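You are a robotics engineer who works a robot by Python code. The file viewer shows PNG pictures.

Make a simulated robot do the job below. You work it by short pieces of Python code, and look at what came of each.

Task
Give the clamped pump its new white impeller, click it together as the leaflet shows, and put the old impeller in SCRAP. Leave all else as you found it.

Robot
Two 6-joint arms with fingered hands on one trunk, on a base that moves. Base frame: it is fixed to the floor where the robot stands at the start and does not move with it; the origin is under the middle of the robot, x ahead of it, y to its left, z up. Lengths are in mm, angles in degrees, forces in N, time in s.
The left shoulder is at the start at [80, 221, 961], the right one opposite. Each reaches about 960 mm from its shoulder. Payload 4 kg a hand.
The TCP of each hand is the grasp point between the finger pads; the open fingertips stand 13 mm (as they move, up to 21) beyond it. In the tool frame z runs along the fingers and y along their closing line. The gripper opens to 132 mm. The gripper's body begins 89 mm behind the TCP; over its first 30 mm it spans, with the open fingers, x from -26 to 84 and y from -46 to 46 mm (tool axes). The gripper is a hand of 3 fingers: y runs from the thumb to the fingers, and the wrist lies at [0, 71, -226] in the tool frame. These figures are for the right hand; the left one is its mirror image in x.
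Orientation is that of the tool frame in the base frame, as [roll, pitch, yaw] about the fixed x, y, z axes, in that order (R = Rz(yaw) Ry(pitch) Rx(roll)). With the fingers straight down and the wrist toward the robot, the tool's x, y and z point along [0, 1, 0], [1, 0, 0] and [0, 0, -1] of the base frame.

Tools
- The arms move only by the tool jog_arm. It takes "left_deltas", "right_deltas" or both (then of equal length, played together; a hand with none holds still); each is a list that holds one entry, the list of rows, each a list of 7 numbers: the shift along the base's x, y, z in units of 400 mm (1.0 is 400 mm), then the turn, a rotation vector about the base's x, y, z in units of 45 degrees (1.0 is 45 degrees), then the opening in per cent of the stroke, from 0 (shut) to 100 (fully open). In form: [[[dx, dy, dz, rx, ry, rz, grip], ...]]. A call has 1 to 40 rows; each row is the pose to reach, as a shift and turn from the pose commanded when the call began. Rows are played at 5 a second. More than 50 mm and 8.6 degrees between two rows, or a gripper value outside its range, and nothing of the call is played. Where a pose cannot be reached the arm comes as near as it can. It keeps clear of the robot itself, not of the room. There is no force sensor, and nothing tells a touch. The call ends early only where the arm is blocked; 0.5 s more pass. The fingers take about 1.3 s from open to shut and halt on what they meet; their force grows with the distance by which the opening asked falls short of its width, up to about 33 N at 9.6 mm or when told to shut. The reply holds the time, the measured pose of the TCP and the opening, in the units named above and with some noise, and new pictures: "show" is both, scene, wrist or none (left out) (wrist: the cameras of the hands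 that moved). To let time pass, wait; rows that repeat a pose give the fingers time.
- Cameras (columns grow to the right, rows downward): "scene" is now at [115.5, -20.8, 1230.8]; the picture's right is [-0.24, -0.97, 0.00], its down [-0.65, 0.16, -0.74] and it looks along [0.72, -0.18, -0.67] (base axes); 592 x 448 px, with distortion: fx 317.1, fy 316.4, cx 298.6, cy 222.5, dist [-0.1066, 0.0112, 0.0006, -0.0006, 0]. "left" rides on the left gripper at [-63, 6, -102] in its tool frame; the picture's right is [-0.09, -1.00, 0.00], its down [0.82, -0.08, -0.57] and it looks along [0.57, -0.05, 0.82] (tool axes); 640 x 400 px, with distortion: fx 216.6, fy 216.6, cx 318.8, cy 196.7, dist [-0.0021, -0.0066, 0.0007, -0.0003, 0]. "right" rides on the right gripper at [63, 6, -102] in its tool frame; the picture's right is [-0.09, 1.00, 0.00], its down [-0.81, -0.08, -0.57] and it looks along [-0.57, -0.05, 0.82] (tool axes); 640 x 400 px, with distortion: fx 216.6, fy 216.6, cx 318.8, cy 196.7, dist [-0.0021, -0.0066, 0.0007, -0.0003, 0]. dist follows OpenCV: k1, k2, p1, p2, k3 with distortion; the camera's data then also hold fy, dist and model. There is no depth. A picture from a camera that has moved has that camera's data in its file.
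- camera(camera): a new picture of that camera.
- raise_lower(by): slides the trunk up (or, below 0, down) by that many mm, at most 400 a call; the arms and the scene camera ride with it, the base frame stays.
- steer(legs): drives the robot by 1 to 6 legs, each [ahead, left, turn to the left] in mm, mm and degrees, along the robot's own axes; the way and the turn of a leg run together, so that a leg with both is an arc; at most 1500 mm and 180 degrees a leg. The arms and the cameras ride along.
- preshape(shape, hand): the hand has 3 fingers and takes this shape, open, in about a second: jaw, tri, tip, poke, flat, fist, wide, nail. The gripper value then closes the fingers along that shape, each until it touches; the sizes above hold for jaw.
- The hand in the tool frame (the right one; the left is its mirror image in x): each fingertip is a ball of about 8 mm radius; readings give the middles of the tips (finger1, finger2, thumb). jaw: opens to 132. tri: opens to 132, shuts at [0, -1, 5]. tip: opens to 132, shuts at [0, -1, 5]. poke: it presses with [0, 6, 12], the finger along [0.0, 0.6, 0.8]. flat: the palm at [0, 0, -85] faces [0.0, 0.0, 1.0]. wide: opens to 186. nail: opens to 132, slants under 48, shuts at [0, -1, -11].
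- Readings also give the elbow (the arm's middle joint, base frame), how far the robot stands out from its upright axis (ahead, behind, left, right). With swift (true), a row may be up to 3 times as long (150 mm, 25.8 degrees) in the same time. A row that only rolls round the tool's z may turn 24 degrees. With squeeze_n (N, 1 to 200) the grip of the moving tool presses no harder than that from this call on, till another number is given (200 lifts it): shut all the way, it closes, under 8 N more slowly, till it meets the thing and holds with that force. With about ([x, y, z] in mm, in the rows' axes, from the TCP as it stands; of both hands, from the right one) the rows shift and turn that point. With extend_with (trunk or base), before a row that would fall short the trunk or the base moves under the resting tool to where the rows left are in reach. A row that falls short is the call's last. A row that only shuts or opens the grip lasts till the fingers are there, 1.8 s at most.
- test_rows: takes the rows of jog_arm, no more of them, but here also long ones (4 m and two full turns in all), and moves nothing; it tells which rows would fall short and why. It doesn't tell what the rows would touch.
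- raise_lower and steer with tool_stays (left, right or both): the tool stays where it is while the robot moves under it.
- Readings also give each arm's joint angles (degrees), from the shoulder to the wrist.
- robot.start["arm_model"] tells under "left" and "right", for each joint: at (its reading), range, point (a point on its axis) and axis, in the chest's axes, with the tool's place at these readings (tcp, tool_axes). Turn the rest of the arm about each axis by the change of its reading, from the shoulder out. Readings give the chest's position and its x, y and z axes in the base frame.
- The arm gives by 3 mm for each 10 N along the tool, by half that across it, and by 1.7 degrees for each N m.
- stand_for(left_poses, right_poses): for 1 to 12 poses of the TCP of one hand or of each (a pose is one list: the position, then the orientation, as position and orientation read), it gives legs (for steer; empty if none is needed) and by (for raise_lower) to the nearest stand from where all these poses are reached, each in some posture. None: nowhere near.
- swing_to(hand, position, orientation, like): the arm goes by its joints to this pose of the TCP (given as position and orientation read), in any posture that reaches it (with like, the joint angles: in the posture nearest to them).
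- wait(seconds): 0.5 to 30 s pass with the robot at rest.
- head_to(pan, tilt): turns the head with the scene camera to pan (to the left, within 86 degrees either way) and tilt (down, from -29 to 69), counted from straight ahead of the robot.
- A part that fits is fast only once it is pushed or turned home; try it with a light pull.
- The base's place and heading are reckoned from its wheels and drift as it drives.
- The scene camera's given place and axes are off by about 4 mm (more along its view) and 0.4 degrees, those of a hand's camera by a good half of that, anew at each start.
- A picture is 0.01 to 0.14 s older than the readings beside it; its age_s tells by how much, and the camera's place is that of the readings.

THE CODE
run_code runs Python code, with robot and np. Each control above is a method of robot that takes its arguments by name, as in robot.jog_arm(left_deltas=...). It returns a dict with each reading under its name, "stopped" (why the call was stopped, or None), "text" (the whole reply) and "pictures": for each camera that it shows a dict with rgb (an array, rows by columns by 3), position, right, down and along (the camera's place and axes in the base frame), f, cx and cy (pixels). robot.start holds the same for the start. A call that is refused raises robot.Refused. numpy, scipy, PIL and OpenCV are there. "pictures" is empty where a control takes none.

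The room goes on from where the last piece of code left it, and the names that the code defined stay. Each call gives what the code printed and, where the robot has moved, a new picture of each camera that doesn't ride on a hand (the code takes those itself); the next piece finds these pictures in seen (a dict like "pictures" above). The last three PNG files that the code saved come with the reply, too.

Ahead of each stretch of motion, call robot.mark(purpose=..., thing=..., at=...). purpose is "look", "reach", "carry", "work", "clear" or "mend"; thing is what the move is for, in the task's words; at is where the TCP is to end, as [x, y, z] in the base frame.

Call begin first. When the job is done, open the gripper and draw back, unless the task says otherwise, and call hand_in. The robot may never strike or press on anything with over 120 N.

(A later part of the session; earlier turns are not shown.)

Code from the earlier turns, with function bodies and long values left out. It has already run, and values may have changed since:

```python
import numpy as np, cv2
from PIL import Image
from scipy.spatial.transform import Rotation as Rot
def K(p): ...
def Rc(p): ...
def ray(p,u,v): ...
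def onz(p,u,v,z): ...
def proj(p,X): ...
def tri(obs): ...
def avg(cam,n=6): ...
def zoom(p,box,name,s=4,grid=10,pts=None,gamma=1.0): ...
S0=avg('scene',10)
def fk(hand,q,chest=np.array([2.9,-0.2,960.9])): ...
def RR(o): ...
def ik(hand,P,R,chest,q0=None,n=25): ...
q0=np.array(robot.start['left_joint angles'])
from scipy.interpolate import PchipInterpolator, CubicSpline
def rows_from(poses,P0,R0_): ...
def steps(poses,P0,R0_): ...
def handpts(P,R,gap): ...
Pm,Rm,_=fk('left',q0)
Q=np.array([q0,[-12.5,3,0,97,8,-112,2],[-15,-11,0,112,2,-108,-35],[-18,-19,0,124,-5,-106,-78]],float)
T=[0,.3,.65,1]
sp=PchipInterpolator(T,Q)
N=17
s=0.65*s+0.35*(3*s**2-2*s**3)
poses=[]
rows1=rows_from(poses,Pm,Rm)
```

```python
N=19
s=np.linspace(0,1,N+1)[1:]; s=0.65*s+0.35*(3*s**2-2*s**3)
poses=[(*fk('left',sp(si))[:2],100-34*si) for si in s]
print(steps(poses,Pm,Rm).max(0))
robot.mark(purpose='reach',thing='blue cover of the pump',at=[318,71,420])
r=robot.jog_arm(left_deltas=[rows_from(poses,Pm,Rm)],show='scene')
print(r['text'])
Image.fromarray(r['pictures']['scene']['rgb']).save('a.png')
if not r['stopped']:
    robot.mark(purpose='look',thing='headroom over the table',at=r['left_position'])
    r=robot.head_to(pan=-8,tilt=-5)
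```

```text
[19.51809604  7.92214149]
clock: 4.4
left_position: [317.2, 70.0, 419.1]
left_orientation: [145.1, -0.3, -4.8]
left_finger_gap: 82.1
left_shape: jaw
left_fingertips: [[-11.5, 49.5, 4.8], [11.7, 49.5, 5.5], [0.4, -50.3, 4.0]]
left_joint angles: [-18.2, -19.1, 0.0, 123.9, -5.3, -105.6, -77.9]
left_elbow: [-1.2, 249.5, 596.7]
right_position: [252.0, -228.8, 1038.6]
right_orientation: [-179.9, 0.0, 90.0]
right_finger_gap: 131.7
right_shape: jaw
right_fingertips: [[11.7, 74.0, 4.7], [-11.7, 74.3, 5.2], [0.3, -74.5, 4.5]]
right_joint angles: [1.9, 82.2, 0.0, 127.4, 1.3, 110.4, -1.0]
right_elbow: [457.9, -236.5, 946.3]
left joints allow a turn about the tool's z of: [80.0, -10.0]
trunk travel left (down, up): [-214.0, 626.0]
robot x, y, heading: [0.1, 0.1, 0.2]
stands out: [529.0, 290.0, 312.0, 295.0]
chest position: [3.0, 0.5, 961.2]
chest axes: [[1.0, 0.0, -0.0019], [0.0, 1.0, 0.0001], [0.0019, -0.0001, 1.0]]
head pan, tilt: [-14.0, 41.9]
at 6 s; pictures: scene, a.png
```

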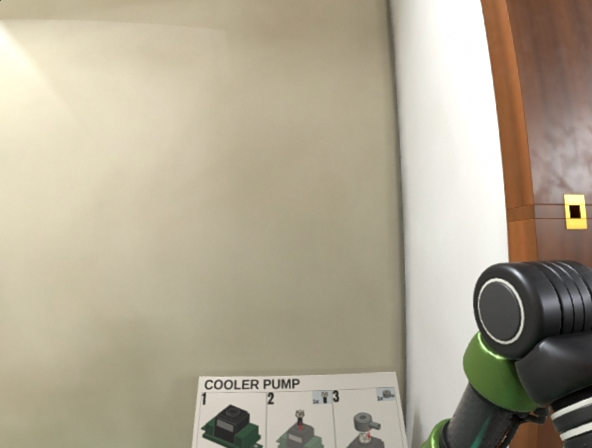

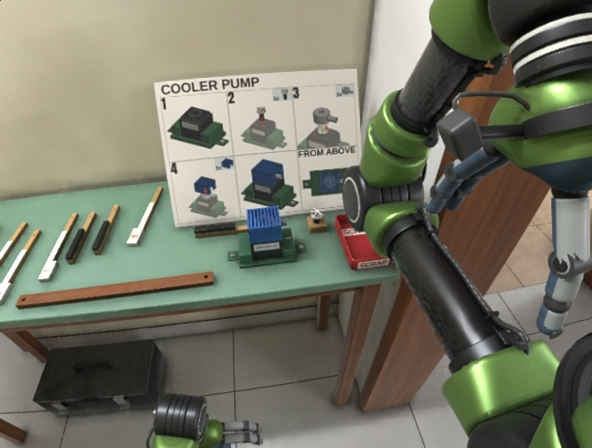

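```python
robot.mark(purpose='reach',thing='blue cover of the pump',at=[318,70,730])
r=robot.raise_lower(by=310); print(r['text'])
robot.mark(purpose='look',thing='pump',at=r['left_position'])
r=robot.head_to(pan=-6,tilt=57)
S1=avg('scene',10)
print({k:v for k,v in S1.items() if k!='rgb'})
zoom(S1,(210,150,410,290),'z1.png',6)
```

```text
clock: 10.3
left_position: [318.9, 71.0, 728.9]
left_orientation: [145.1, -0.1, -4.6]
left_finger_gap: 86.9
left_shape: jaw
left_fingertips: [[-12.2, 51.2, 5.4], [12.1, 50.8, 5.5], [0.4, -52.9, 3.9]]
left_joint angles: [-18.1, -19.0, 0.0, 123.8, -5.2, -105.6, -77.9]
left_elbow: [-2.7, 251.7, 899.4]
right_position: [251.3, -228.7, 1347.1]
right_orientation: [-179.9, 0.0, 90.0]
right_finger_gap: 131.7
right_shape: jaw
right_fingertips: [[11.7, 74.0, 4.7], [-11.7, 74.3, 5.2], [0.3, -74.5, 4.5]]
right_joint angles: [1.9, 82.2, 0.0, 127.5, 1.3, 110.3, -1.0]
right_elbow: [456.1, -232.3, 1261.8]
trunk travel left (down, up): [-524.0, 316.0]
robot x, y, heading: [0.1, 0.1, 0.2]
stands out: [529.0, 290.0, 312.0, 295.0]
chest position: [2.9, -0.3, 1271.2]
chest axes: [[1.0, 0.0, -0.002], [0.0, 1.0, 0.0001], [0.002, -0.0001, 1.0]]
head pan, tilt: [-8.0, -4.9]
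{'position': array([ 103.1,   -7.6, 1519.9]), 'right': array([-1.045e-01, -9.945e-01,  1.000e-04]), 'down': array([-0.8355,  0.0878, -0.5424]), 'along': array([ 0.5394, -0.0568, -0.8401]), 'f': 317.1, 'cx': 298.6, 'cy': 222.5, 'fy': 316.4, 'dist': array([-0.1066,  0.0112,  0.0006, -0.0006,  0.    ]), 'model': 'radial', 'age_s': 0.088}
at 12 s; pictures: scene, z1.png
```

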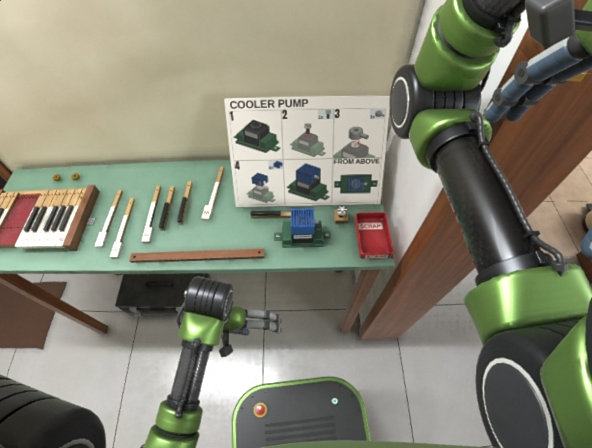

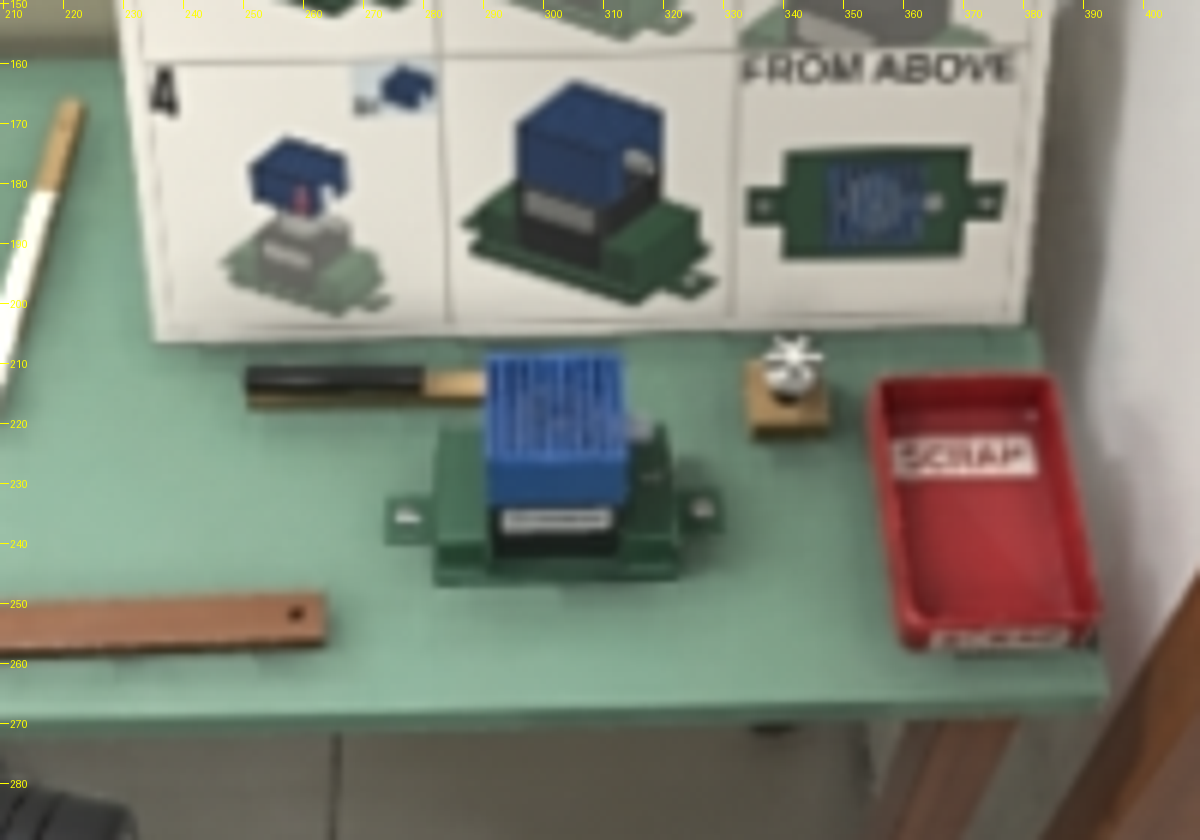

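```python
pairs=dict(cBL=((246,209.3),(290.4,208.3)),cBR=((277.3,205.3),(313,208.2)),cFR=((280.6,224.5),(313.8,225.7)),cFL=((247.5,228.7),(290.4,226.2)),
 screwL=((232,254.5),(277.2,235.4)),screwR=((300.3,246),(326.5,234.2)),imp=((316.6,210.5),(341.3,208.6)),hole=((206,276),(258.8,251.8)),
 plFL=((239.3,268),(281.8,247)),plFR=((296.5,261),(322.3,246)),blkFL=((309.8,233),(335,222.6)),lowFL=((249.7,243.3),(291,233.6)),lowFR=((281.3,240.2),(313.8,233.3)),leafL=((176,227),(235,206.5)))
for k,(a,b) in pairs.items():
    X,e=tri([(S0,*a),(S1,*b)]); print(k,X.round(1),e)
for n,uv in dict(trayFL=(359,254),trayFR=(392,252),trayBL=(355,212),trayBR=(385,212)).items(): print(n,onz(S1,*uv,790).round(0))
for n,uv in dict(edgeL=(220,268),edgeR=(390,265),stickBR=(263.5,248.5),stickFR=(264,257),key=(250.5,217.5),wkey=(208,219)).items(): print(n,onz(S1,*uv,765).round(0))
```

```text
cBL [570.  -35.4 862.7] [array([ 0.2, -0. ]), array([-0.1,  0. ])]
cBR [560.2 -91.9 868.6] [array([ 0.2, -0. ]), array([-0.1,  0. ])]
cFR [508.5 -87.3 868.1] [array([ 0.1, -0. ]), array([-0.1,  0. ])]
cFL [514.9 -31.  865.1] [array([-0.1,  0. ]), array([ 0.1, -0. ])]
screwL [543.1   4.5 779.5] [array([ 0., -0.]), array([-0.,  0.])]
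screwR [ 531.9 -128.4  781.2] [array([ 0.2, -0. ]), array([-0.2, -0. ])]
imp [ 586.  -175.3  818.7] [array([-0.1,  0. ]), array([0.1, 0. ])]
hole [493.3  54.6 788.7] [array([-0.3,  0.1]), array([ 0.2, -0.1])]
plFL [506.3  -5.4 779.2] [array([-0.1,  0. ]), array([ 0., -0.])]
plFR [ 498.6 -112.4  778.2] [array([ 0.1, -0. ]), array([-0.1, -0. ])]
blkFL [ 573.1 -159.5  770.9] [array([0.3, 0. ]), array([-0.2, -0. ])]
lowFL [514.9 -31.4 829.8] [array([ 0.1, -0. ]), array([-0.1,  0. ])]
lowFR [511.  -88.4 827.6] [array([ 0.6, -0.1]), array([-0.4,  0. ])]
leafL [658.5 118.6 772.2] [array([-0.9,  0.3]), array([ 0.6, -0.2])]
trayFL [ 459. -202.  790.]
trayFR [ 455. -290.  790.]
trayBL [ 590. -218.  790.]
trayBR [ 581. -303.  790.]
edgeL [468. 160. 765.]
edgeR [ 430. -284.  765.]
stickBR [515.  44. 765.]
stickFR [489.  44. 765.]
key [619.  77. 765.]
wkey [627. 199. 765.]
at 12 s; pictures: none, as the robot has not moved
```

```python
def state(hand='left',n=1):
    rs=[robot.camera(camera=hand) for i in range(n)]
    return rs
r=robot.camera(camera='left'); print(r.keys()); 
CH=np.array([2.9,-0.3,1271.2])
qn=np.array([-18.1,-19.0,0,123.8,-5.2,-105.6,-77.9])
Pc=np.array([318.6,70.8,728.9]); Rcmd=RR([145.1,-0.15,-4.7])
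print(fk('left',qn,CH)[0],Rot.from_matrix(fk('left',qn,CH)[1]).as_euler('xyz',degrees=True))
YAW=-95
qe=ik('left',np.array([505,-5,925]),RR([180,0,YAW]),CH,q0=[-35,20,0,96,-19,-81,-152])[0]; print(qe)
Q=np.array([qn,[-23,-6,0,133,-11,-108,-118],qe]); sp=PchipInterpolator([0,.48,1],Q)
N=16; s=np.linspace(0,1,N+1)[1:]; s=0.6*s+0.4*(3*s**2-2*s**3)
poses=[]
for si in s:
    P,R,pts=fk('left',sp(si),CH); poses.append((P,R,66)); hp=handpts(P,R,87)
    print(np.round(si,2),'tcp',P.round(0),'wrist',pts[5].round(0),'tips',hp[0].round(0),hp[1].round(0),'eul',Rot.from_matrix(R).as_euler('xyz',degrees=True).round(0))
print(steps(poses,Pc,Rcmd).max(0))
print(robot.test_rows(left_deltas=[rows_from(poses,Pc,Rcmd)])['text'])
```

```text
dict_keys(['stopped', 'text', 'taken', 'pictures'])
[318.85372777  70.61471659 730.4621181 ] [145.06434619  -0.48741266  -4.64937222]
[ -31.8180526    18.29572842    0.          118.25174323  -17.03957874
  -99.44660528 -161.66672599]
0.04 tcp [323.  69. 744.] wrist [325. 140. 969.] tips [330. 109. 699.] [314.  13. 767.] eul [145.  -2.  -8.]
0.09 tcp [327.  66. 759.] wrist [327. 137. 984.] tips [340. 107. 714.] [314.  12. 781.] eul [146.  -4. -13.]
0.15 tcp [333.  64. 774.] wrist [ 330.  134. 1000.] tips [350. 103. 731.] [314.  11. 796.] eul [147.  -6. -18.]
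0.21 tcp [339.  62. 790.] wrist [ 333.  129. 1016.] tips [362.  99. 747.] [314.  10. 810.] eul [148.  -8. -23.]
0.28 tcp [347.  59. 805.] wrist [ 337.  124. 1032.] tips [375.  95. 764.] [315.  10. 823.] eul [150. -10. -29.]
0.35 tcp [355.  57. 819.] wrist [ 342.  118. 1047.] tips [389.  90. 780.] [318.  11. 835.] eul [152. -12. -36.]
0.43 tcp [364.  54. 832.] wrist [ 347.  111. 1061.] tips [403.  84. 796.] [322.  13. 845.] eul [155. -13. -43.]
0.5 tcp [374.  52. 845.] wrist [ 354.  103. 1074.] tips [417.  79. 811.] [327.  15. 854.] eul [158. -13. -50.]
0.57 tcp [386.  48. 856.] wrist [ 362.   94. 1087.] tips [434.  71. 825.] [335.  16. 862.] eul [162. -13. -57.]
0.65 tcp [401.  44. 866.] wrist [ 371.   83. 1098.] tips [452.  62. 839.] [347.  17. 869.] eul [165. -12. -64.]
0.72 tcp [419.  37. 877.] wrist [ 382.   70. 1108.] tips [473.  52. 852.] [362.  17. 876.] eul [168. -11. -70.]
0.79 tcp [437.  30. 887.] wrist [ 394.   56. 1118.] tips [493.  40. 865.] [378.  15. 883.] eul [171.  -9. -77.]
0.85 tcp [456.  21. 897.] wrist [ 405.   42. 1127.] tips [514.  27. 878.] [396.  12. 890.] eul [174.  -7. -82.]
0.91 tcp [474.  12. 907.] wrist [ 416.   27. 1136.] tips [533.  14. 890.] [414.   9. 897.] eul [177.  -4. -87.]
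0.96 tcp [491.   3. 916.] wrist [ 426.   13. 1144.] tips [550.   1. 902.] [431.   4. 905.] eul [179.  -2. -92.]
1.0 tcp [505.  -5. 925.] wrist [4.350e+02 1.000e+00 1.151e+03] tips [564. -10. 912.] [446.   0. 912.] eul [-180.   -0.  -95.]
[23.02460723  7.09061514]
every row is in reach
left fingertips at the last pose, as now bent (base frame): [[454.0, 12.0, 920.0], [452.0, -12.0, 920.0], [556.0, -9.0, 921.0]]
at 12 s; pictures: scene
```

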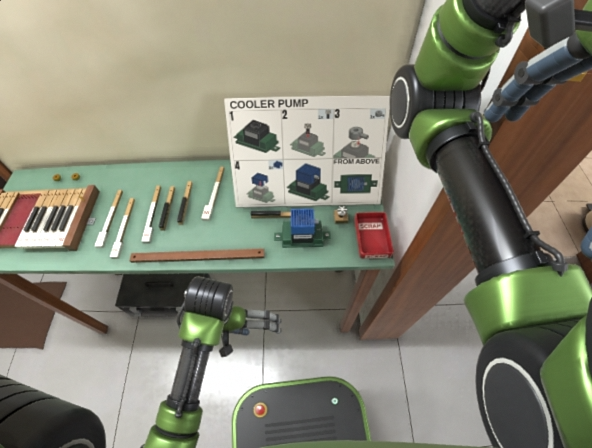

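```python
CMD={'P':Pc.copy(),'R':Rcmd.copy(),'g':66}
LOG=[]
def play(poses,show='none',**kw):
    st=steps(poses,CMD['P'],CMD['R']).max(0)
    r=robot.jog_arm(left_deltas=[rows_from(poses,CMD['P'],CMD['R'])],show=show,**kw)
    CMD['P'],CMD['R'],CMD['g']=poses[-1][0].copy(),poses[-1][1].copy(),poses[-1][2]
    LOG.append(r)
    Pm=np.array(r['left_position']); Rm=RR(r['left_orientation'])
    print('t',r['clock'],'stopped',r['stopped'],'cmd',CMD['P'].round(1),'meas',Pm,'diff',(Pm-CMD['P']).round(1),'rot diff',np.degrees(Rot.from_matrix(Rm@CMD['R'].T).as_rotvec()).round(1))
    print('   ori',r['left_orientation'],'gap',r['left_finger_gap'],'tips',r['left_fingertips'],'q',r['left_joint angles'])
    return r
robot.mark(purpose='reach',thing='blue cover of the pump',at=[540,-61,850])
r=play(poses)
L1=avg('left',6); Image.fromarray(L1['rgb']).resize((1280,800),Image.BICUBIC).save('l.png')
print({k:v for k,v in L1.items() if k!='rgb'})
```

```text
t 16.4 stopped None cmd [505.  -5. 925.] meas [504.4  -5.2 925.7] diff [-0.6 -0.2  0.7] rot diff [-0.2  0.   0.2]
   ori [180.0, -0.2, -94.8] gap 86.9 tips [[-12.2, 51.2, 5.4], [12.1, 50.8, 5.5], [0.4, -52.9, 3.9]] q [-31.9, 18.2, 0.0, 119.1, -17.1, -99.9, -161.6]
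{'position': array([ 502.6,   59.8, 1027.4]), 'right': array([ 1.0e+00,  7.8e-03, -3.0e-04]), 'down': array([ 0.0066, -0.817 ,  0.5766]), 'along': array([ 0.0043, -0.5766, -0.817 ]), 'f': 216.6, 'cx': 318.8, 'cy': 196.7, 'fy': 216.6, 'dist': array([-0.0021, -0.0066,  0.0007, -0.0003,  0.    ]), 'model': 'radial', 'age_s': 0.082}
at 16 s; pictures: scene, l.png
```

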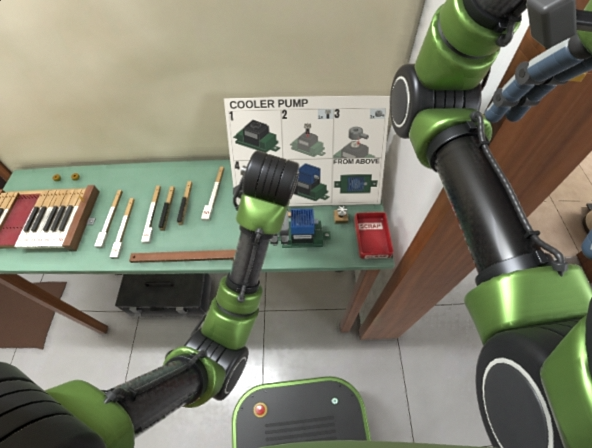

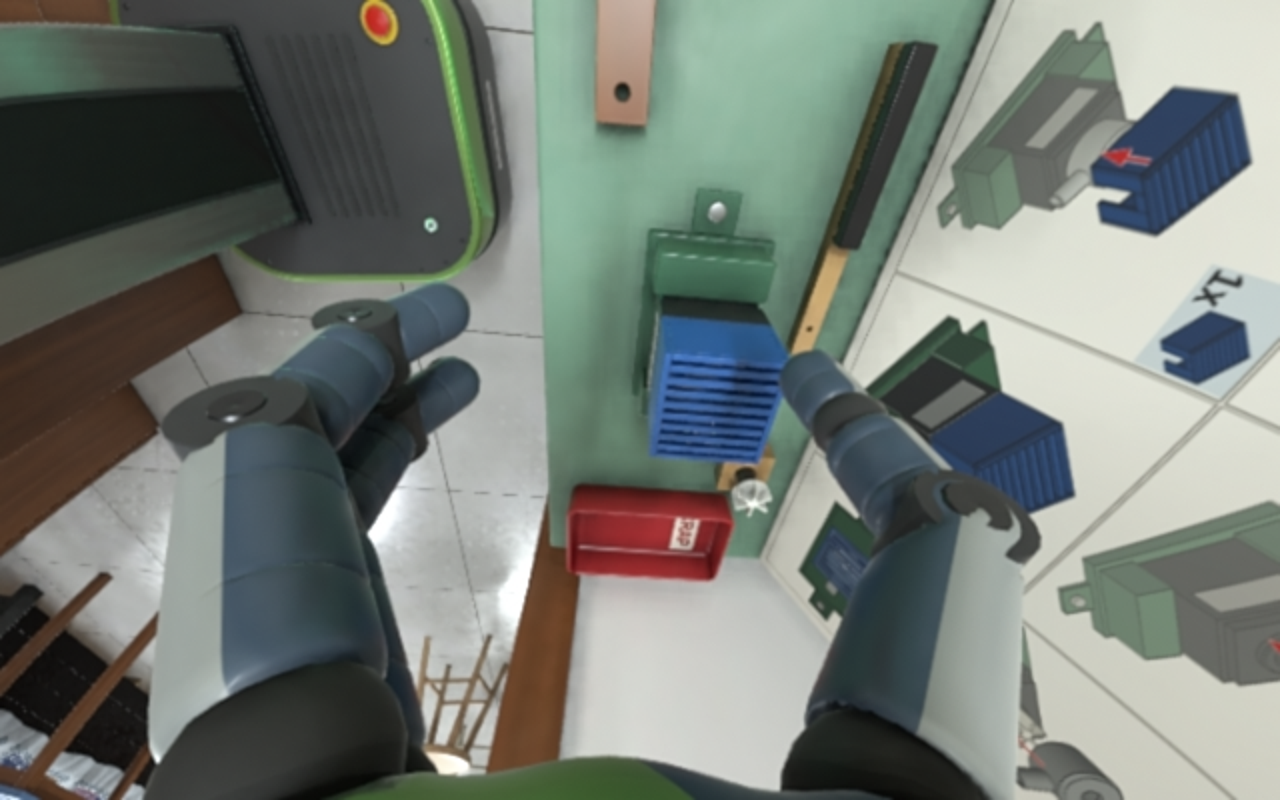

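```python
zoom(L1,(300,85,420,270),'z1.png',7)
```

```text
at 16 s; pictures: z1.png
```

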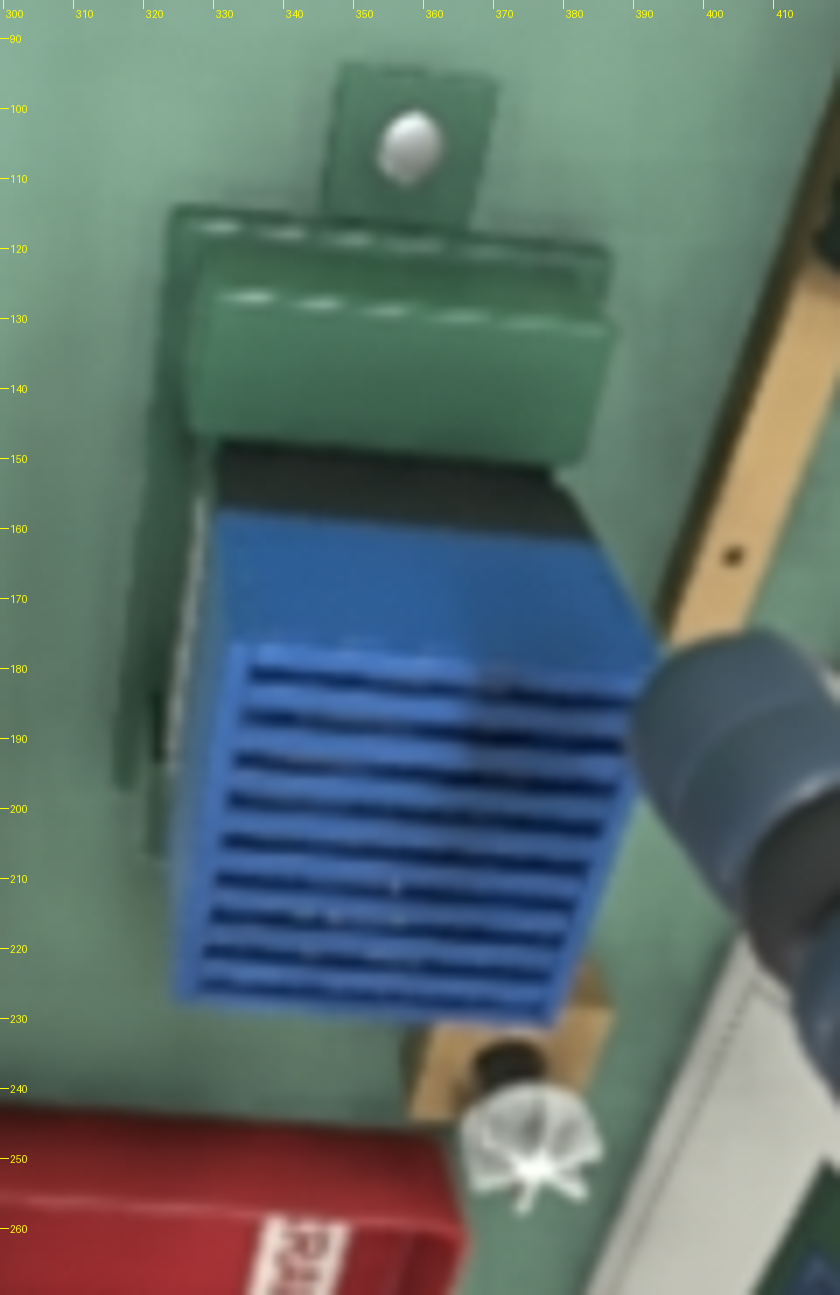

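```python
Lp=dict(cFL=(332.5,176.3),cFR=(324.3,227.3),cBR=(378.3,231.3),screwL=(358.2,105.8),imp=(375.8,251.3),lowFL=(330.5,157.4),hole=(311,46))
for k,uv in Lp.items():
    a,b=pairs[k]; X,e=tri([(S0,*a),(S1,*b),(L1,*uv)]); print(k,X.round(1),e)
for z in (858,861,864):
    print(z,[onz(L1,*uv,z).round(1) for uv in [(332.5,176.3),(324.3,227.3),(378.3,231.3)]])
print([onz(L1,*uv,829).round(1) for uv in [(330.5,157.4),(384.7,162.2)]])
print([onz(L1,*uv,775).round(1) for uv in [(348,93.3),(370.8,95.5),(324,113.5),(387,119.6),(315.5,197.5)]])
```

```text
cFL [514.4 -31.4 866.2] [array([ 0.1, -0.3]), array([ 0.2, -0.1]), array([-0.6, -1.1])]
cFR [508.4 -87.6 869.1] [array([ 0.2, -0.4]), array([ 0.1, -0.2]), array([-0.7, -1.1])]
cBR [562.  -92.5 868.3] [array([ 0.3, -0.5]), array([ 0. , -0.5]), array([-1.7, -1.7])]
screwL [546.    4.7 775.7] [array([0.1, 0.2]), array([-0.1, -0.2]), array([-0.2,  0.1])]
imp [ 582.7 -174.4  823.7] [array([ 0. , -0.8]), array([ 0.2, -0. ]), array([-0.8, -1.2])]
lowFL [514.7 -31.5 830.1] [array([ 0.1, -0.1]), array([-0., -0.]), array([-0.1, -0.2])]
hole [495.6  56.2 785.1] [array([-0.9,  0.6]), array([-0.3, -0.2]), array([0.3, 3.1])]
858 [array([515.6, -37.2, 858. ]), array([509.7, -99.5, 858. ]), array([ 568.1, -104.9,  858. ])]
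861 [array([515.4, -35.5, 861. ]), array([509.5, -96.7, 861. ]), array([ 566.9, -102. ,  861. ])]
864 [array([515.2, -33.8, 864. ]), array([509.4, -93.9, 864. ]), array([565.7, -99.1, 864. ])]
[array([514.9, -32.3, 829. ]), array([569.8, -37.1, 829. ])]
[array([534.1,  17.1, 775. ]), array([558.7,  15.2, 775. ]), array([508.9,  -3.9, 775. ]), array([580.9, -10. , 775. ]), array([ 499.2, -119.8,  775. ])]
at 16 s; pictures: none, as the robot has not moved
```

```python
def RY(yaw): return RR([180,0,yaw])
def path(wps,v=22.,w=7.,nmin=3,blend=25.,R=None,g=None,gspan=(0,1),rspan=(0,1)):
    """polyline through wps (from the commanded pose), rounded corners, eased; v = mm per row"""
    pts=[CMD['P']]+[np.array(p,float) for p in wps]
    dense=[pts[0]]
    for i in range(1,len(pts)-1):
        a,b,c=pts[i-1],pts[i],pts[i+1]
        la,lc=np.linalg.norm(b-a),np.linalg.norm(c-b)
        bl=blend[i-1] if hasattr(blend,'__len__') else blend
        ra=min(bl,la*(1 if i==1 else .5)); rc=min(bl,lc*(1 if i==len(pts)-2 else .5))
        p0=b+(a-b)/la*ra; p2=b+(c-b)/lc*rc
        for t in np.linspace(0,1,12): dense.append((1-t)**2*p0+2*t*(1-t)*b+t*t*p2)
    dense.append(pts[-1]); dense=np.array(dense)
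    L=np.r_[0,np.cumsum(np.linalg.norm(np.diff(dense,axis=0),axis=1)+1e-9)]
    R1=CMD['R'] if R is None else R; g1=CMD['g'] if g is None else g
    rv=Rot.from_matrix(R1@CMD['R'].T).as_rotvec()
    n=int(max(nmin,np.ceil(L[-1]*1.25/v),np.ceil(np.degrees(np.linalg.norm(rv))*1.25/w/(rspan[1]-rspan[0]))))
    s=np.linspace(0,1,n+1)[1:]; s=0.5*s+0.5*(3*s**2-2*s**3)
    out=[]
    for si in s:
        P=np.array([np.interp(si*L[-1],L,dense[:,k]) for k in range(3)])
        a=np.clip((si-rspan[0])/(rspan[1]-rspan[0]),0,1); b=np.clip((si-gspan[0])/(gspan[1]-gspan[0]),0,1)
        out.append((P,Rot.from_rotvec(rv*a).as_matrix()@CMD['R'],CMD['g']+(g1-CMD['g'])*b))
    return out
YAW=-95.3
r=play(path([[540,-64.5,895]],R=RY(YAW)))
L2=avg('left',6); Image.fromarray(L2['rgb']).resize((1280,800),Image.BICUBIC).save('l.png')
zoom(L2,(240,80,400,260),'z1.png',6)
```

```text
t 17.8 stopped None cmd [540.  -64.5 895. ] meas [539.1 -66.  894.1] diff [-0.9 -1.5 -0.9] rot diff [-0.1  0.2  0.3]
   ori [179.8, -0.1, -95.0] gap 86.9 tips [[-12.2, 51.2, 5.4], [12.1, 50.8, 5.5], [0.4, -52.9, 3.9]] q [-35.8, 23.2, 0.0, 104.7, -19.3, -92.1, -156.0]
at 18 s; pictures: scene, l.png, z1.png
```

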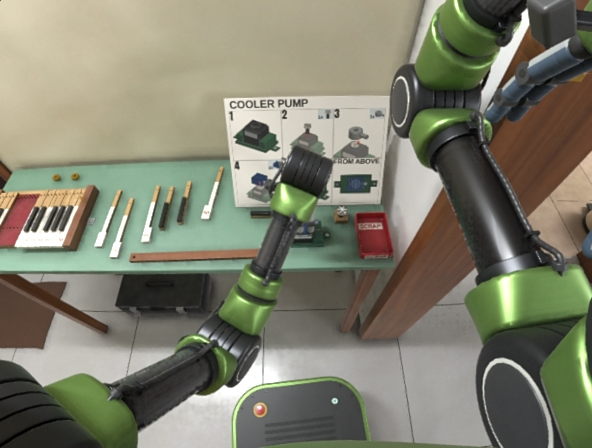

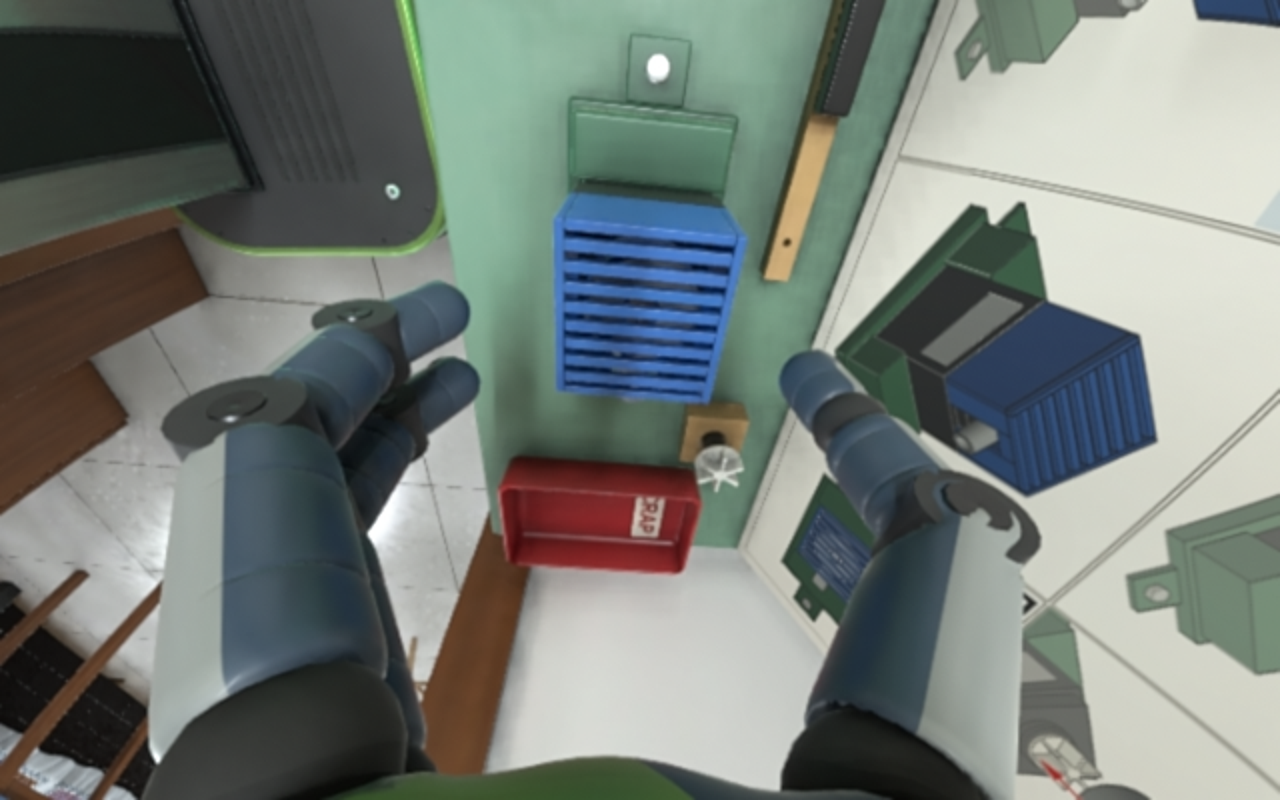

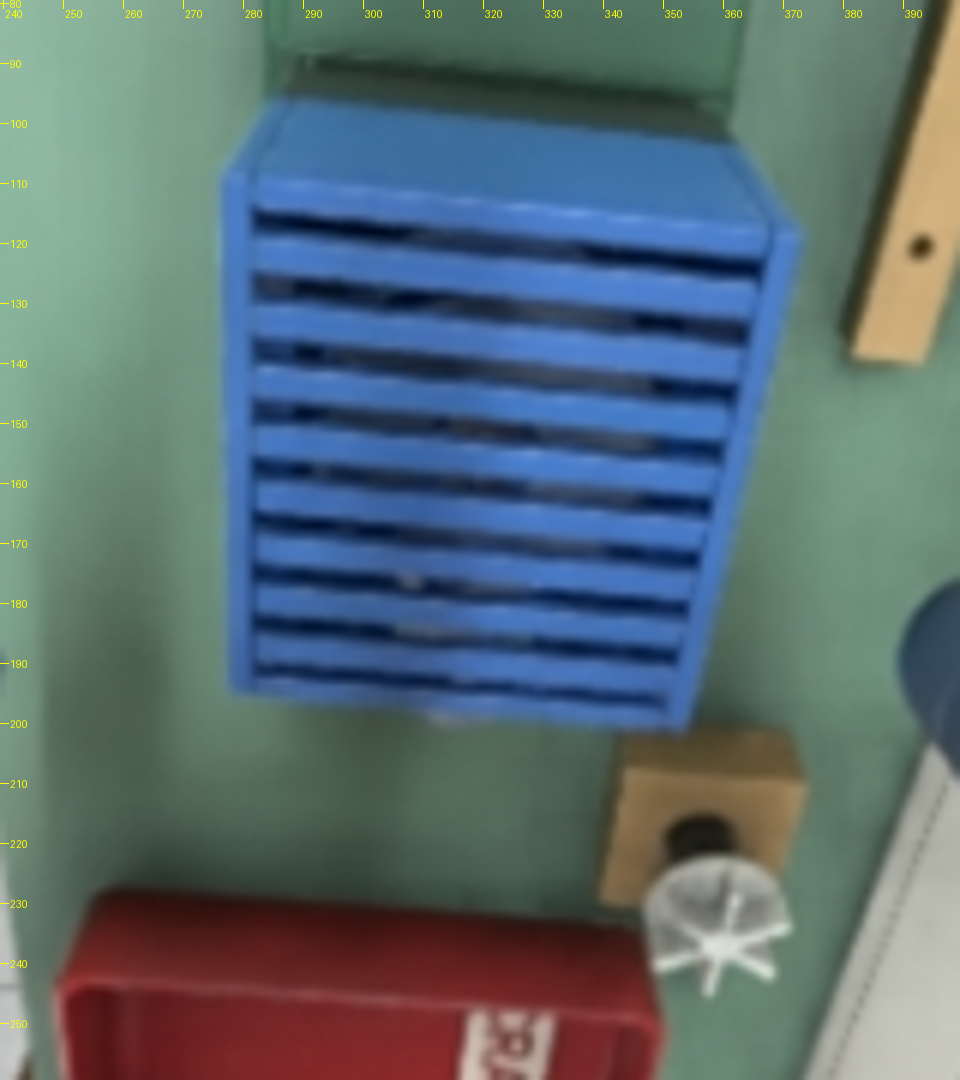

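```python
Lq=dict(cFL=(276.3,108.3),cFR=(277.7,194.7),cBR=(354.3,201.3),screwL=(328.5,33.5),imp=(359.4,237),lowFL=(285,95.3))
for k,uv in Lq.items():
    X,e=tri([(L1,*Lp[k]),(L2,*uv)]); print(k,X.round(1),e)
print('keyhole',tri([(L1,404.3,164),(L2,393,120.5)]))
for z in (864,866,868):
    c=np.array([onz(L2,*uv,z) for uv in [(276.3,108.3),(277.7,194.7),(354.3,201.3),(373.3,117.8)]])
    print(z,c.round(1).tolist(),c.mean(0).round(1),np.linalg.norm(c-np.roll(c,1,0),axis=1).round(1),np.degrees(np.arctan2(*(c[3]-c[0]+c[2]-c[1])[[1,0]])),np.degrees(np.arctan2(*(c[0]-c[1]+c[3]-c[2])[[1,0]]))-90)
def toolpose(p):
    Rt=np.array([[-0.09,-1.0,0.0],[0.82,-0.08,-0.57],[0.57,-0.05,0.82]])
    return Rt
rr=LOG[-1]; Pm=np.array(rr['left_position']); Rm=RR(rr['left_orientation'])
print('cam in tool',Rm.T@(L2['position']-Pm), (Rc(L2)@Rm).round(4))
tips=Pm+np.array(rr['left_fingertips'])@Rm.T
uv=proj(L2,tips); print(uv)
circ=[]
for t in tips:
    d=t-L2['position']; d/=np.linalg.norm(d); a=np.cross(d,[0,0,1.]); a/=np.linalg.norm(a); b=np.cross(d,a)
    circ+= [t+8*(np.cos(x)*a+np.sin(x)*b) for x in np.linspace(0,2*np.pi,24)]
zoom(L2,(180,125,440,225),'z1.png',5,pts=proj(L2,circ))
```

```text
cFL [514.9 -31.  868.7] [array([ 0.1, -0.1]), array([-0.1,  0.1])]
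cFR [509.3 -91.4 866.6] [array([0., 0.]), array([-0.,  0.])]
cBR [566.1 -99.1 863.7] [array([ 0.3, -0.2]), array([-0.3,  0.3])]
screwL [545.6   5.9 780.6] [array([ 0.2, -0.1]), array([-0.3,  0.2])]
imp [ 587.2 -185.3  816.4] [array([ 0., -0.]), array([-0.,  0.])]
lowFL [514.8 -30.8 831.9] [array([ 0.1, -0.1]), array([-0.2,  0.1])]
keyhole (array([608.94463986, -60.01218728, 786.46673649]), [array([ 0.2, -0. ]), array([-0.2,  0.1])])
864 [[514.0, -32.1, 864.0], [508.7, -93.2, 864.0], [566.2, -98.7, 864.0], [571.2, -36.9, 864.0]] [540.  -65.2 864. ] [57.4 61.4 57.8 61.9] -5.118480274031016 -4.812421524603323
866 [[514.4, -31.6, 866.0], [509.2, -91.8, 866.0], [565.8, -97.2, 866.0], [570.7, -36.4, 866.0]] [540.  -64.3 866. ] [56.5 60.5 56.9 61. ] -5.118480274031027 -4.81242152460328
868 [[514.8, -31.2, 868.0], [509.6, -90.4, 868.0], [565.4, -95.7, 868.0], [570.3, -35.8, 868.0]] [540.  -63.3 868. ] [55.7 59.5 56.  60.1] -5.118480274031026 -4.812421524603295
cam in tool [ -64.07591307    5.97899571 -102.39174271] [[-9.520e-02 -9.955e-01  9.000e-04]
 [ 8.148e-01 -7.850e-02 -5.745e-01]
 [ 5.719e-01 -5.400e-02  8.185e-01]]
[[225.31312959 153.23624793]
 [232.17730947 190.98366924]
 [408.32381835 190.07869505]]
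at 18 s; pictures: z1.png
```

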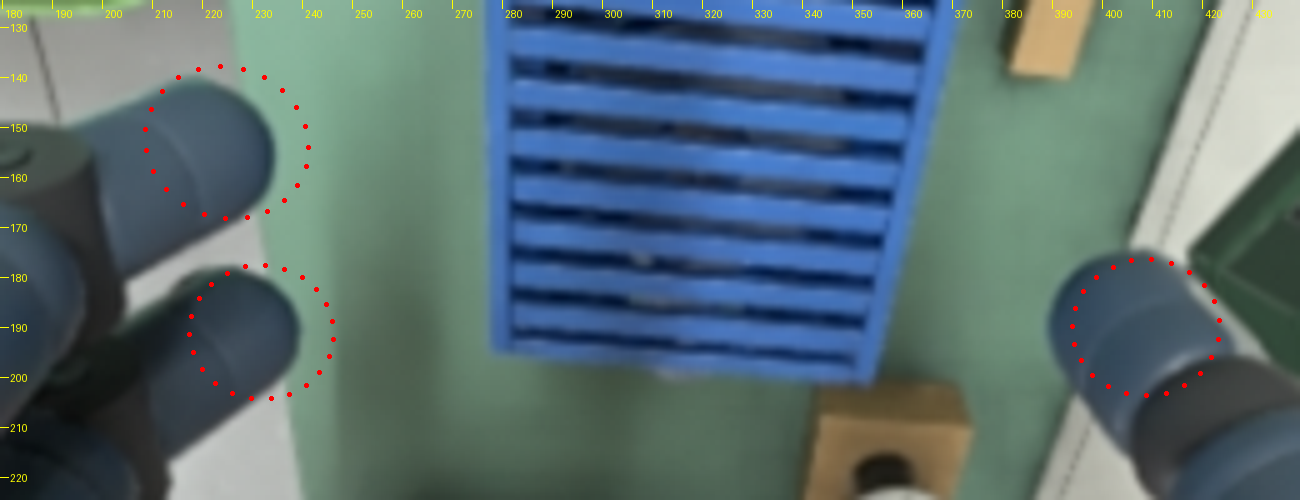

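```python
CT=np.array([[-0.0952,-0.9955,0.0009],[0.8148,-0.0785,-0.5745],[0.5719,-0.0540,0.8185]]); CP=np.array([-63,6,-102.])
def toolof(p):
    Rm=Rot.from_matrix(Rc(p).T@CT).as_matrix(); return p['position']-Rm@CP,Rm
print(toolof(L2)[0],Rot.from_matrix(toolof(L2)[1]).as_euler('xyz',degrees=True))
print(toolof(L1)[0],Rot.from_matrix(toolof(L1)[1]).as_euler('xyz',degrees=True))
YAW=-95.2
robot.mark(purpose='reach',thing='blue cover of the pump',at=[542.5,-64,854])
ps=path([[542.5,-64,854]],R=RY(YAW),v=14,g=58)
ps+= [(ps[-1][0],ps[-1][1],0)]
r=play(ps)
L3=avg('left',6); Image.fromarray(L3['rgb']).resize((1280,800),Image.BICUBIC).save('l.png')
print(toolof(L3)[0],Rot.from_matrix(toolof(L3)[1]).as_euler('xyz',degrees=True))
```

```text
[539.22038735 -64.92745981 894.48855389] [ 1.79801082e+02 -9.87835350e-02 -9.49980479e+01]
[503.13229337  -3.75022747 925.56638447] [-1.79951394e+02 -1.46354477e-01 -9.50158438e+01]
t 20.6 stopped None cmd [542.5 -64.  854. ] meas [541.  -63.3 853.8] diff [-1.5  0.7 -0.2] rot diff [-0.1  0.4 -0.2]
   ori [179.6, -0.1, -95.4] gap 48.6 tips [[-12.2, 31.5, 5.9], [12.1, 32.3, 4.4], [0.1, -33.3, 2.2]] q [-35.5, 20.5, 0.0, 101.3, -18.7, -86.2, -154.7]
[540.61567338 -63.0884266  853.76535034] [ 1.79768170e+02 -8.06610375e-02 -9.54943969e+01]
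at 21 s; pictures: scene, l.png
```

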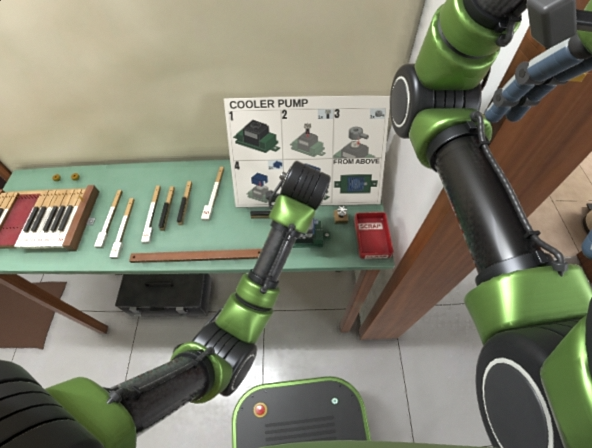

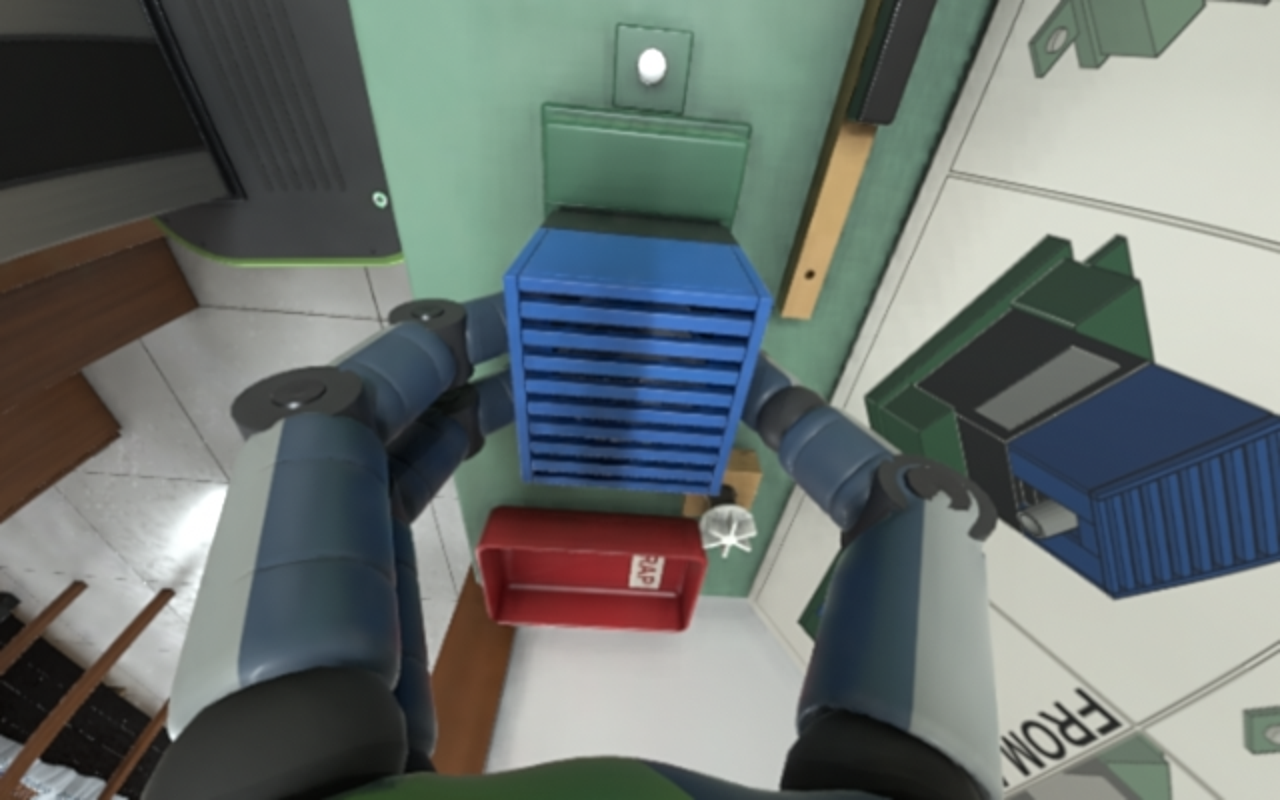

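```python
zoom(L3,(235,95,405,290),'z1.png',6)
zoom(L3,(290,0,400,70),'z2.png',8)
```

```text
at 21 s; pictures: z1.png, z2.png
```

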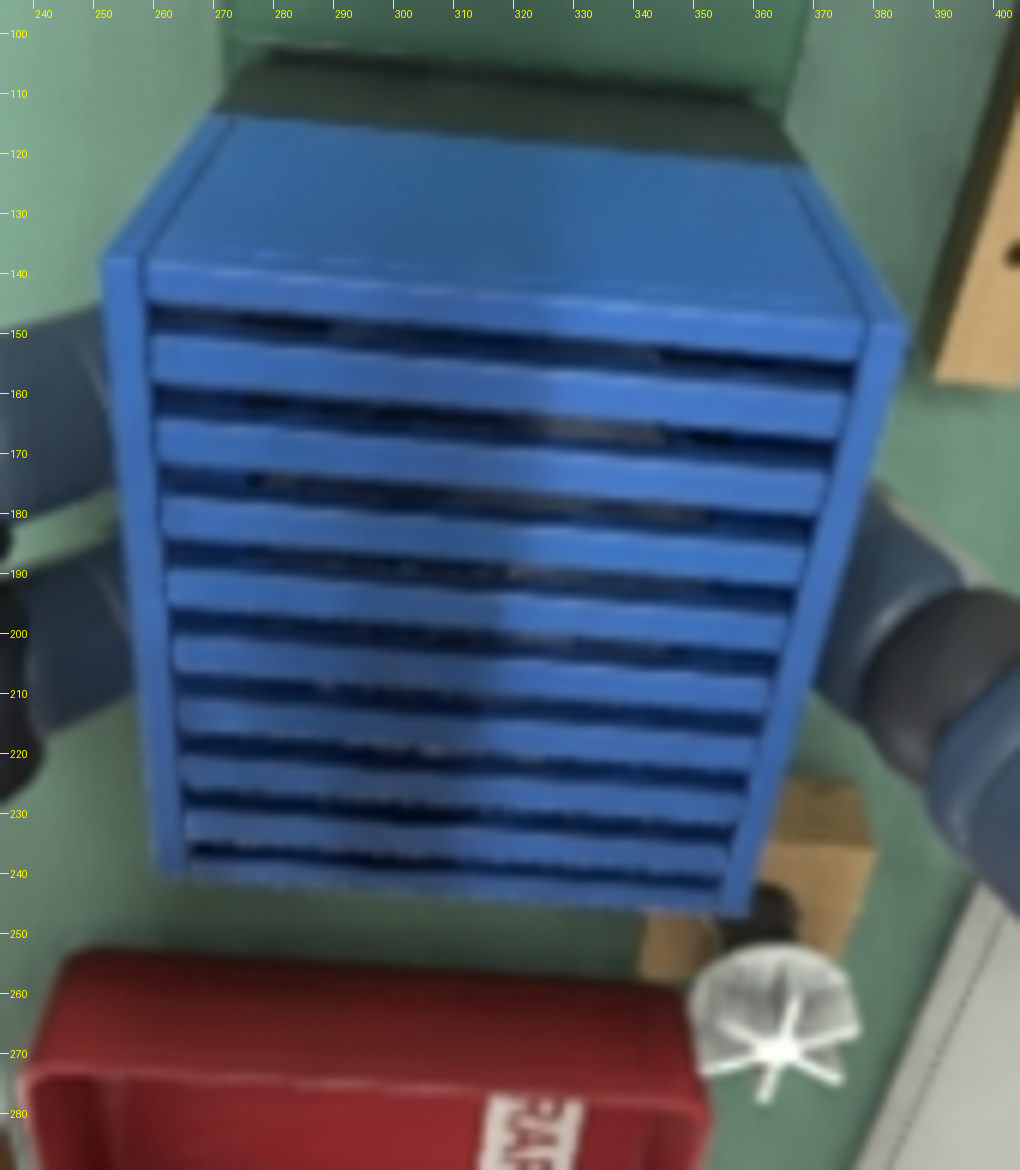

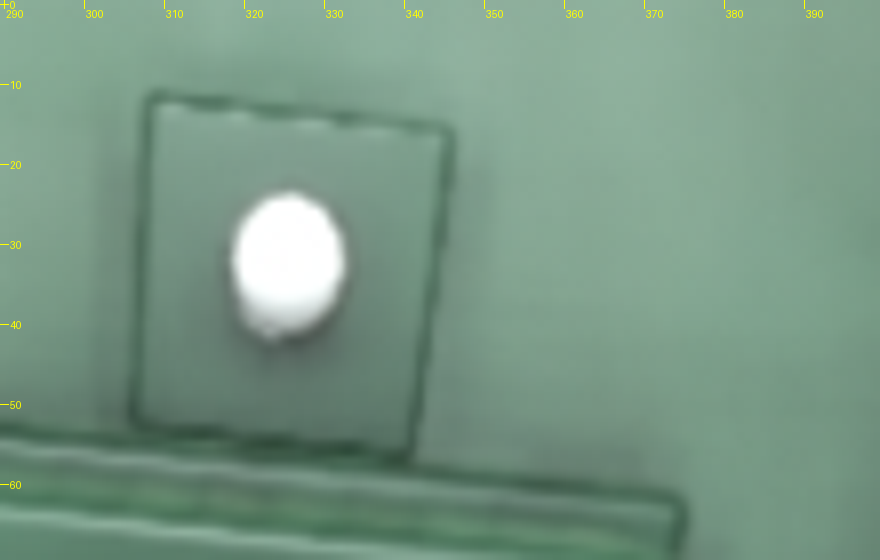

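```python
Lr=dict(cFL=(251.3,137.3),cFR=(260,240.8),cBR=(359.3,247.3),screwL=(325.5,32.5),imp=(364.3,269.2),lowFL=(269.7,113))
for k,uv in Lr.items():
    X,e=tri([(L1,*Lp[k]),(L2,*Lq[k]),(L3,*uv)]); print(k,X.round(1),e)
print('cBL',tri([(L2,373.3,117.8),(L3,385.8,148.8)]))
print('lowBL',tri([(L1,384.7,162.2),(L2,361,102.5),(L3,368.5,122)]))
print('keyhole',tri([(L1,404.3,164),(L2,393,120.5),(L3,404.8,136.8)]))
print('tab',tri([(L1,348,93.3),(L2,315,17),(L3,308,11)]))
print('tab',tri([(L1,370.8,95.5),(L2,345.5,20.5),(L3,346,15.3)]))
```

```text
cFL [514.6 -30.  871.4] [array([-0. ,  0.5]), array([-1.6, -0.7]), array([ 2.3, -0.1])]
cFR [509.4 -87.1 872.4] [array([0.4, 0.9]), array([-1.8, -0.4]), array([ 1.7, -1.2])]
cBR [564.1 -94.1 870.3] [array([0.6, 0.8]), array([-1.2,  0. ]), array([ 0.5, -1.5])]
screwL [545.1   6.4 783.1] [array([ 0.1, -0. ]), array([-0.9, -0.7]), array([0.8, 0.9])]
imp [ 584.5 -176.9  824.4] [array([0.3, 0.4]), array([-0.5, -0.1]), array([ 0.2, -0.5])]
lowFL [514.6 -30.1 834.1] [array([0. , 0.2]), array([-1. , -0.5]), array([1.3, 0.3])]
cBL (array([569.89945626, -36.17607481, 867.58663897]), [array([-0.8,  0.4]), array([ 1.1, -0.5])])
lowBL (array([568.10580574, -34.65688135, 833.96034883]), [array([0., 0.]), array([-0.3,  0.1]), array([ 0.3, -0.1])])
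keyhole (array([608.93360222, -59.99650638, 786.4759938 ]), [array([ 0.2, -0. ]), array([-0.2,  0.1]), array([-0.,  0.])])
tab (array([534.08950774,  17.38619599, 776.51942425]), [array([0.2, 0. ]), array([-1.2, -1.3]), array([1.1, 1.6])])
tab (array([558.40091555,  15.38280214, 776.37924927]), [array([-0. ,  0.1]), array([-0.9, -1.1]), array([1.1, 1.3])])
at 21 s; pictures: none, as the robot has not moved
```

```python
G_COVER=(CMD['P'].copy(),CMD['R'].copy())
robot.mark(purpose='work',thing='blue cover: pull it off',at=(CMD['P']+[0,0,50]).tolist())
P=CMD['P']; R=CMD['R']
ps=[(P+[0,0,dz],R,0) for dz in (2,5,8,11,15,20,27,36,45,50)]
r=play(ps)
L4=avg('left',6); Image.fromarray(L4['rgb']).resize((1280,800),Image.BICUBIC).save('l.png')
print(toolof(L4)[0],Rot.from_matrix(toolof(L4)[1]).as_euler('xyz',degrees=True))
```

```text
t 23.1 stopped None cmd [542.5 -64.  904. ] meas [541.4 -63.4 905.3] diff [-1.1  0.6  1.3] rot diff [-0.2  0.1 -0.1]
   ori [179.9, -0.2, -95.3] gap 48.6 tips [[-12.2, 31.5, 5.9], [12.1, 32.3, 4.4], [0.1, -33.3, 2.2]] q [-35.5, 24.1, 0.0, 105.2, -18.8, -93.1, -157.1]
[540.61019007 -63.52415628 904.74914051] [ 1.79872715e+02 -1.47224213e-01 -9.54758564e+01]
at 23 s; pictures: scene, l.png
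```

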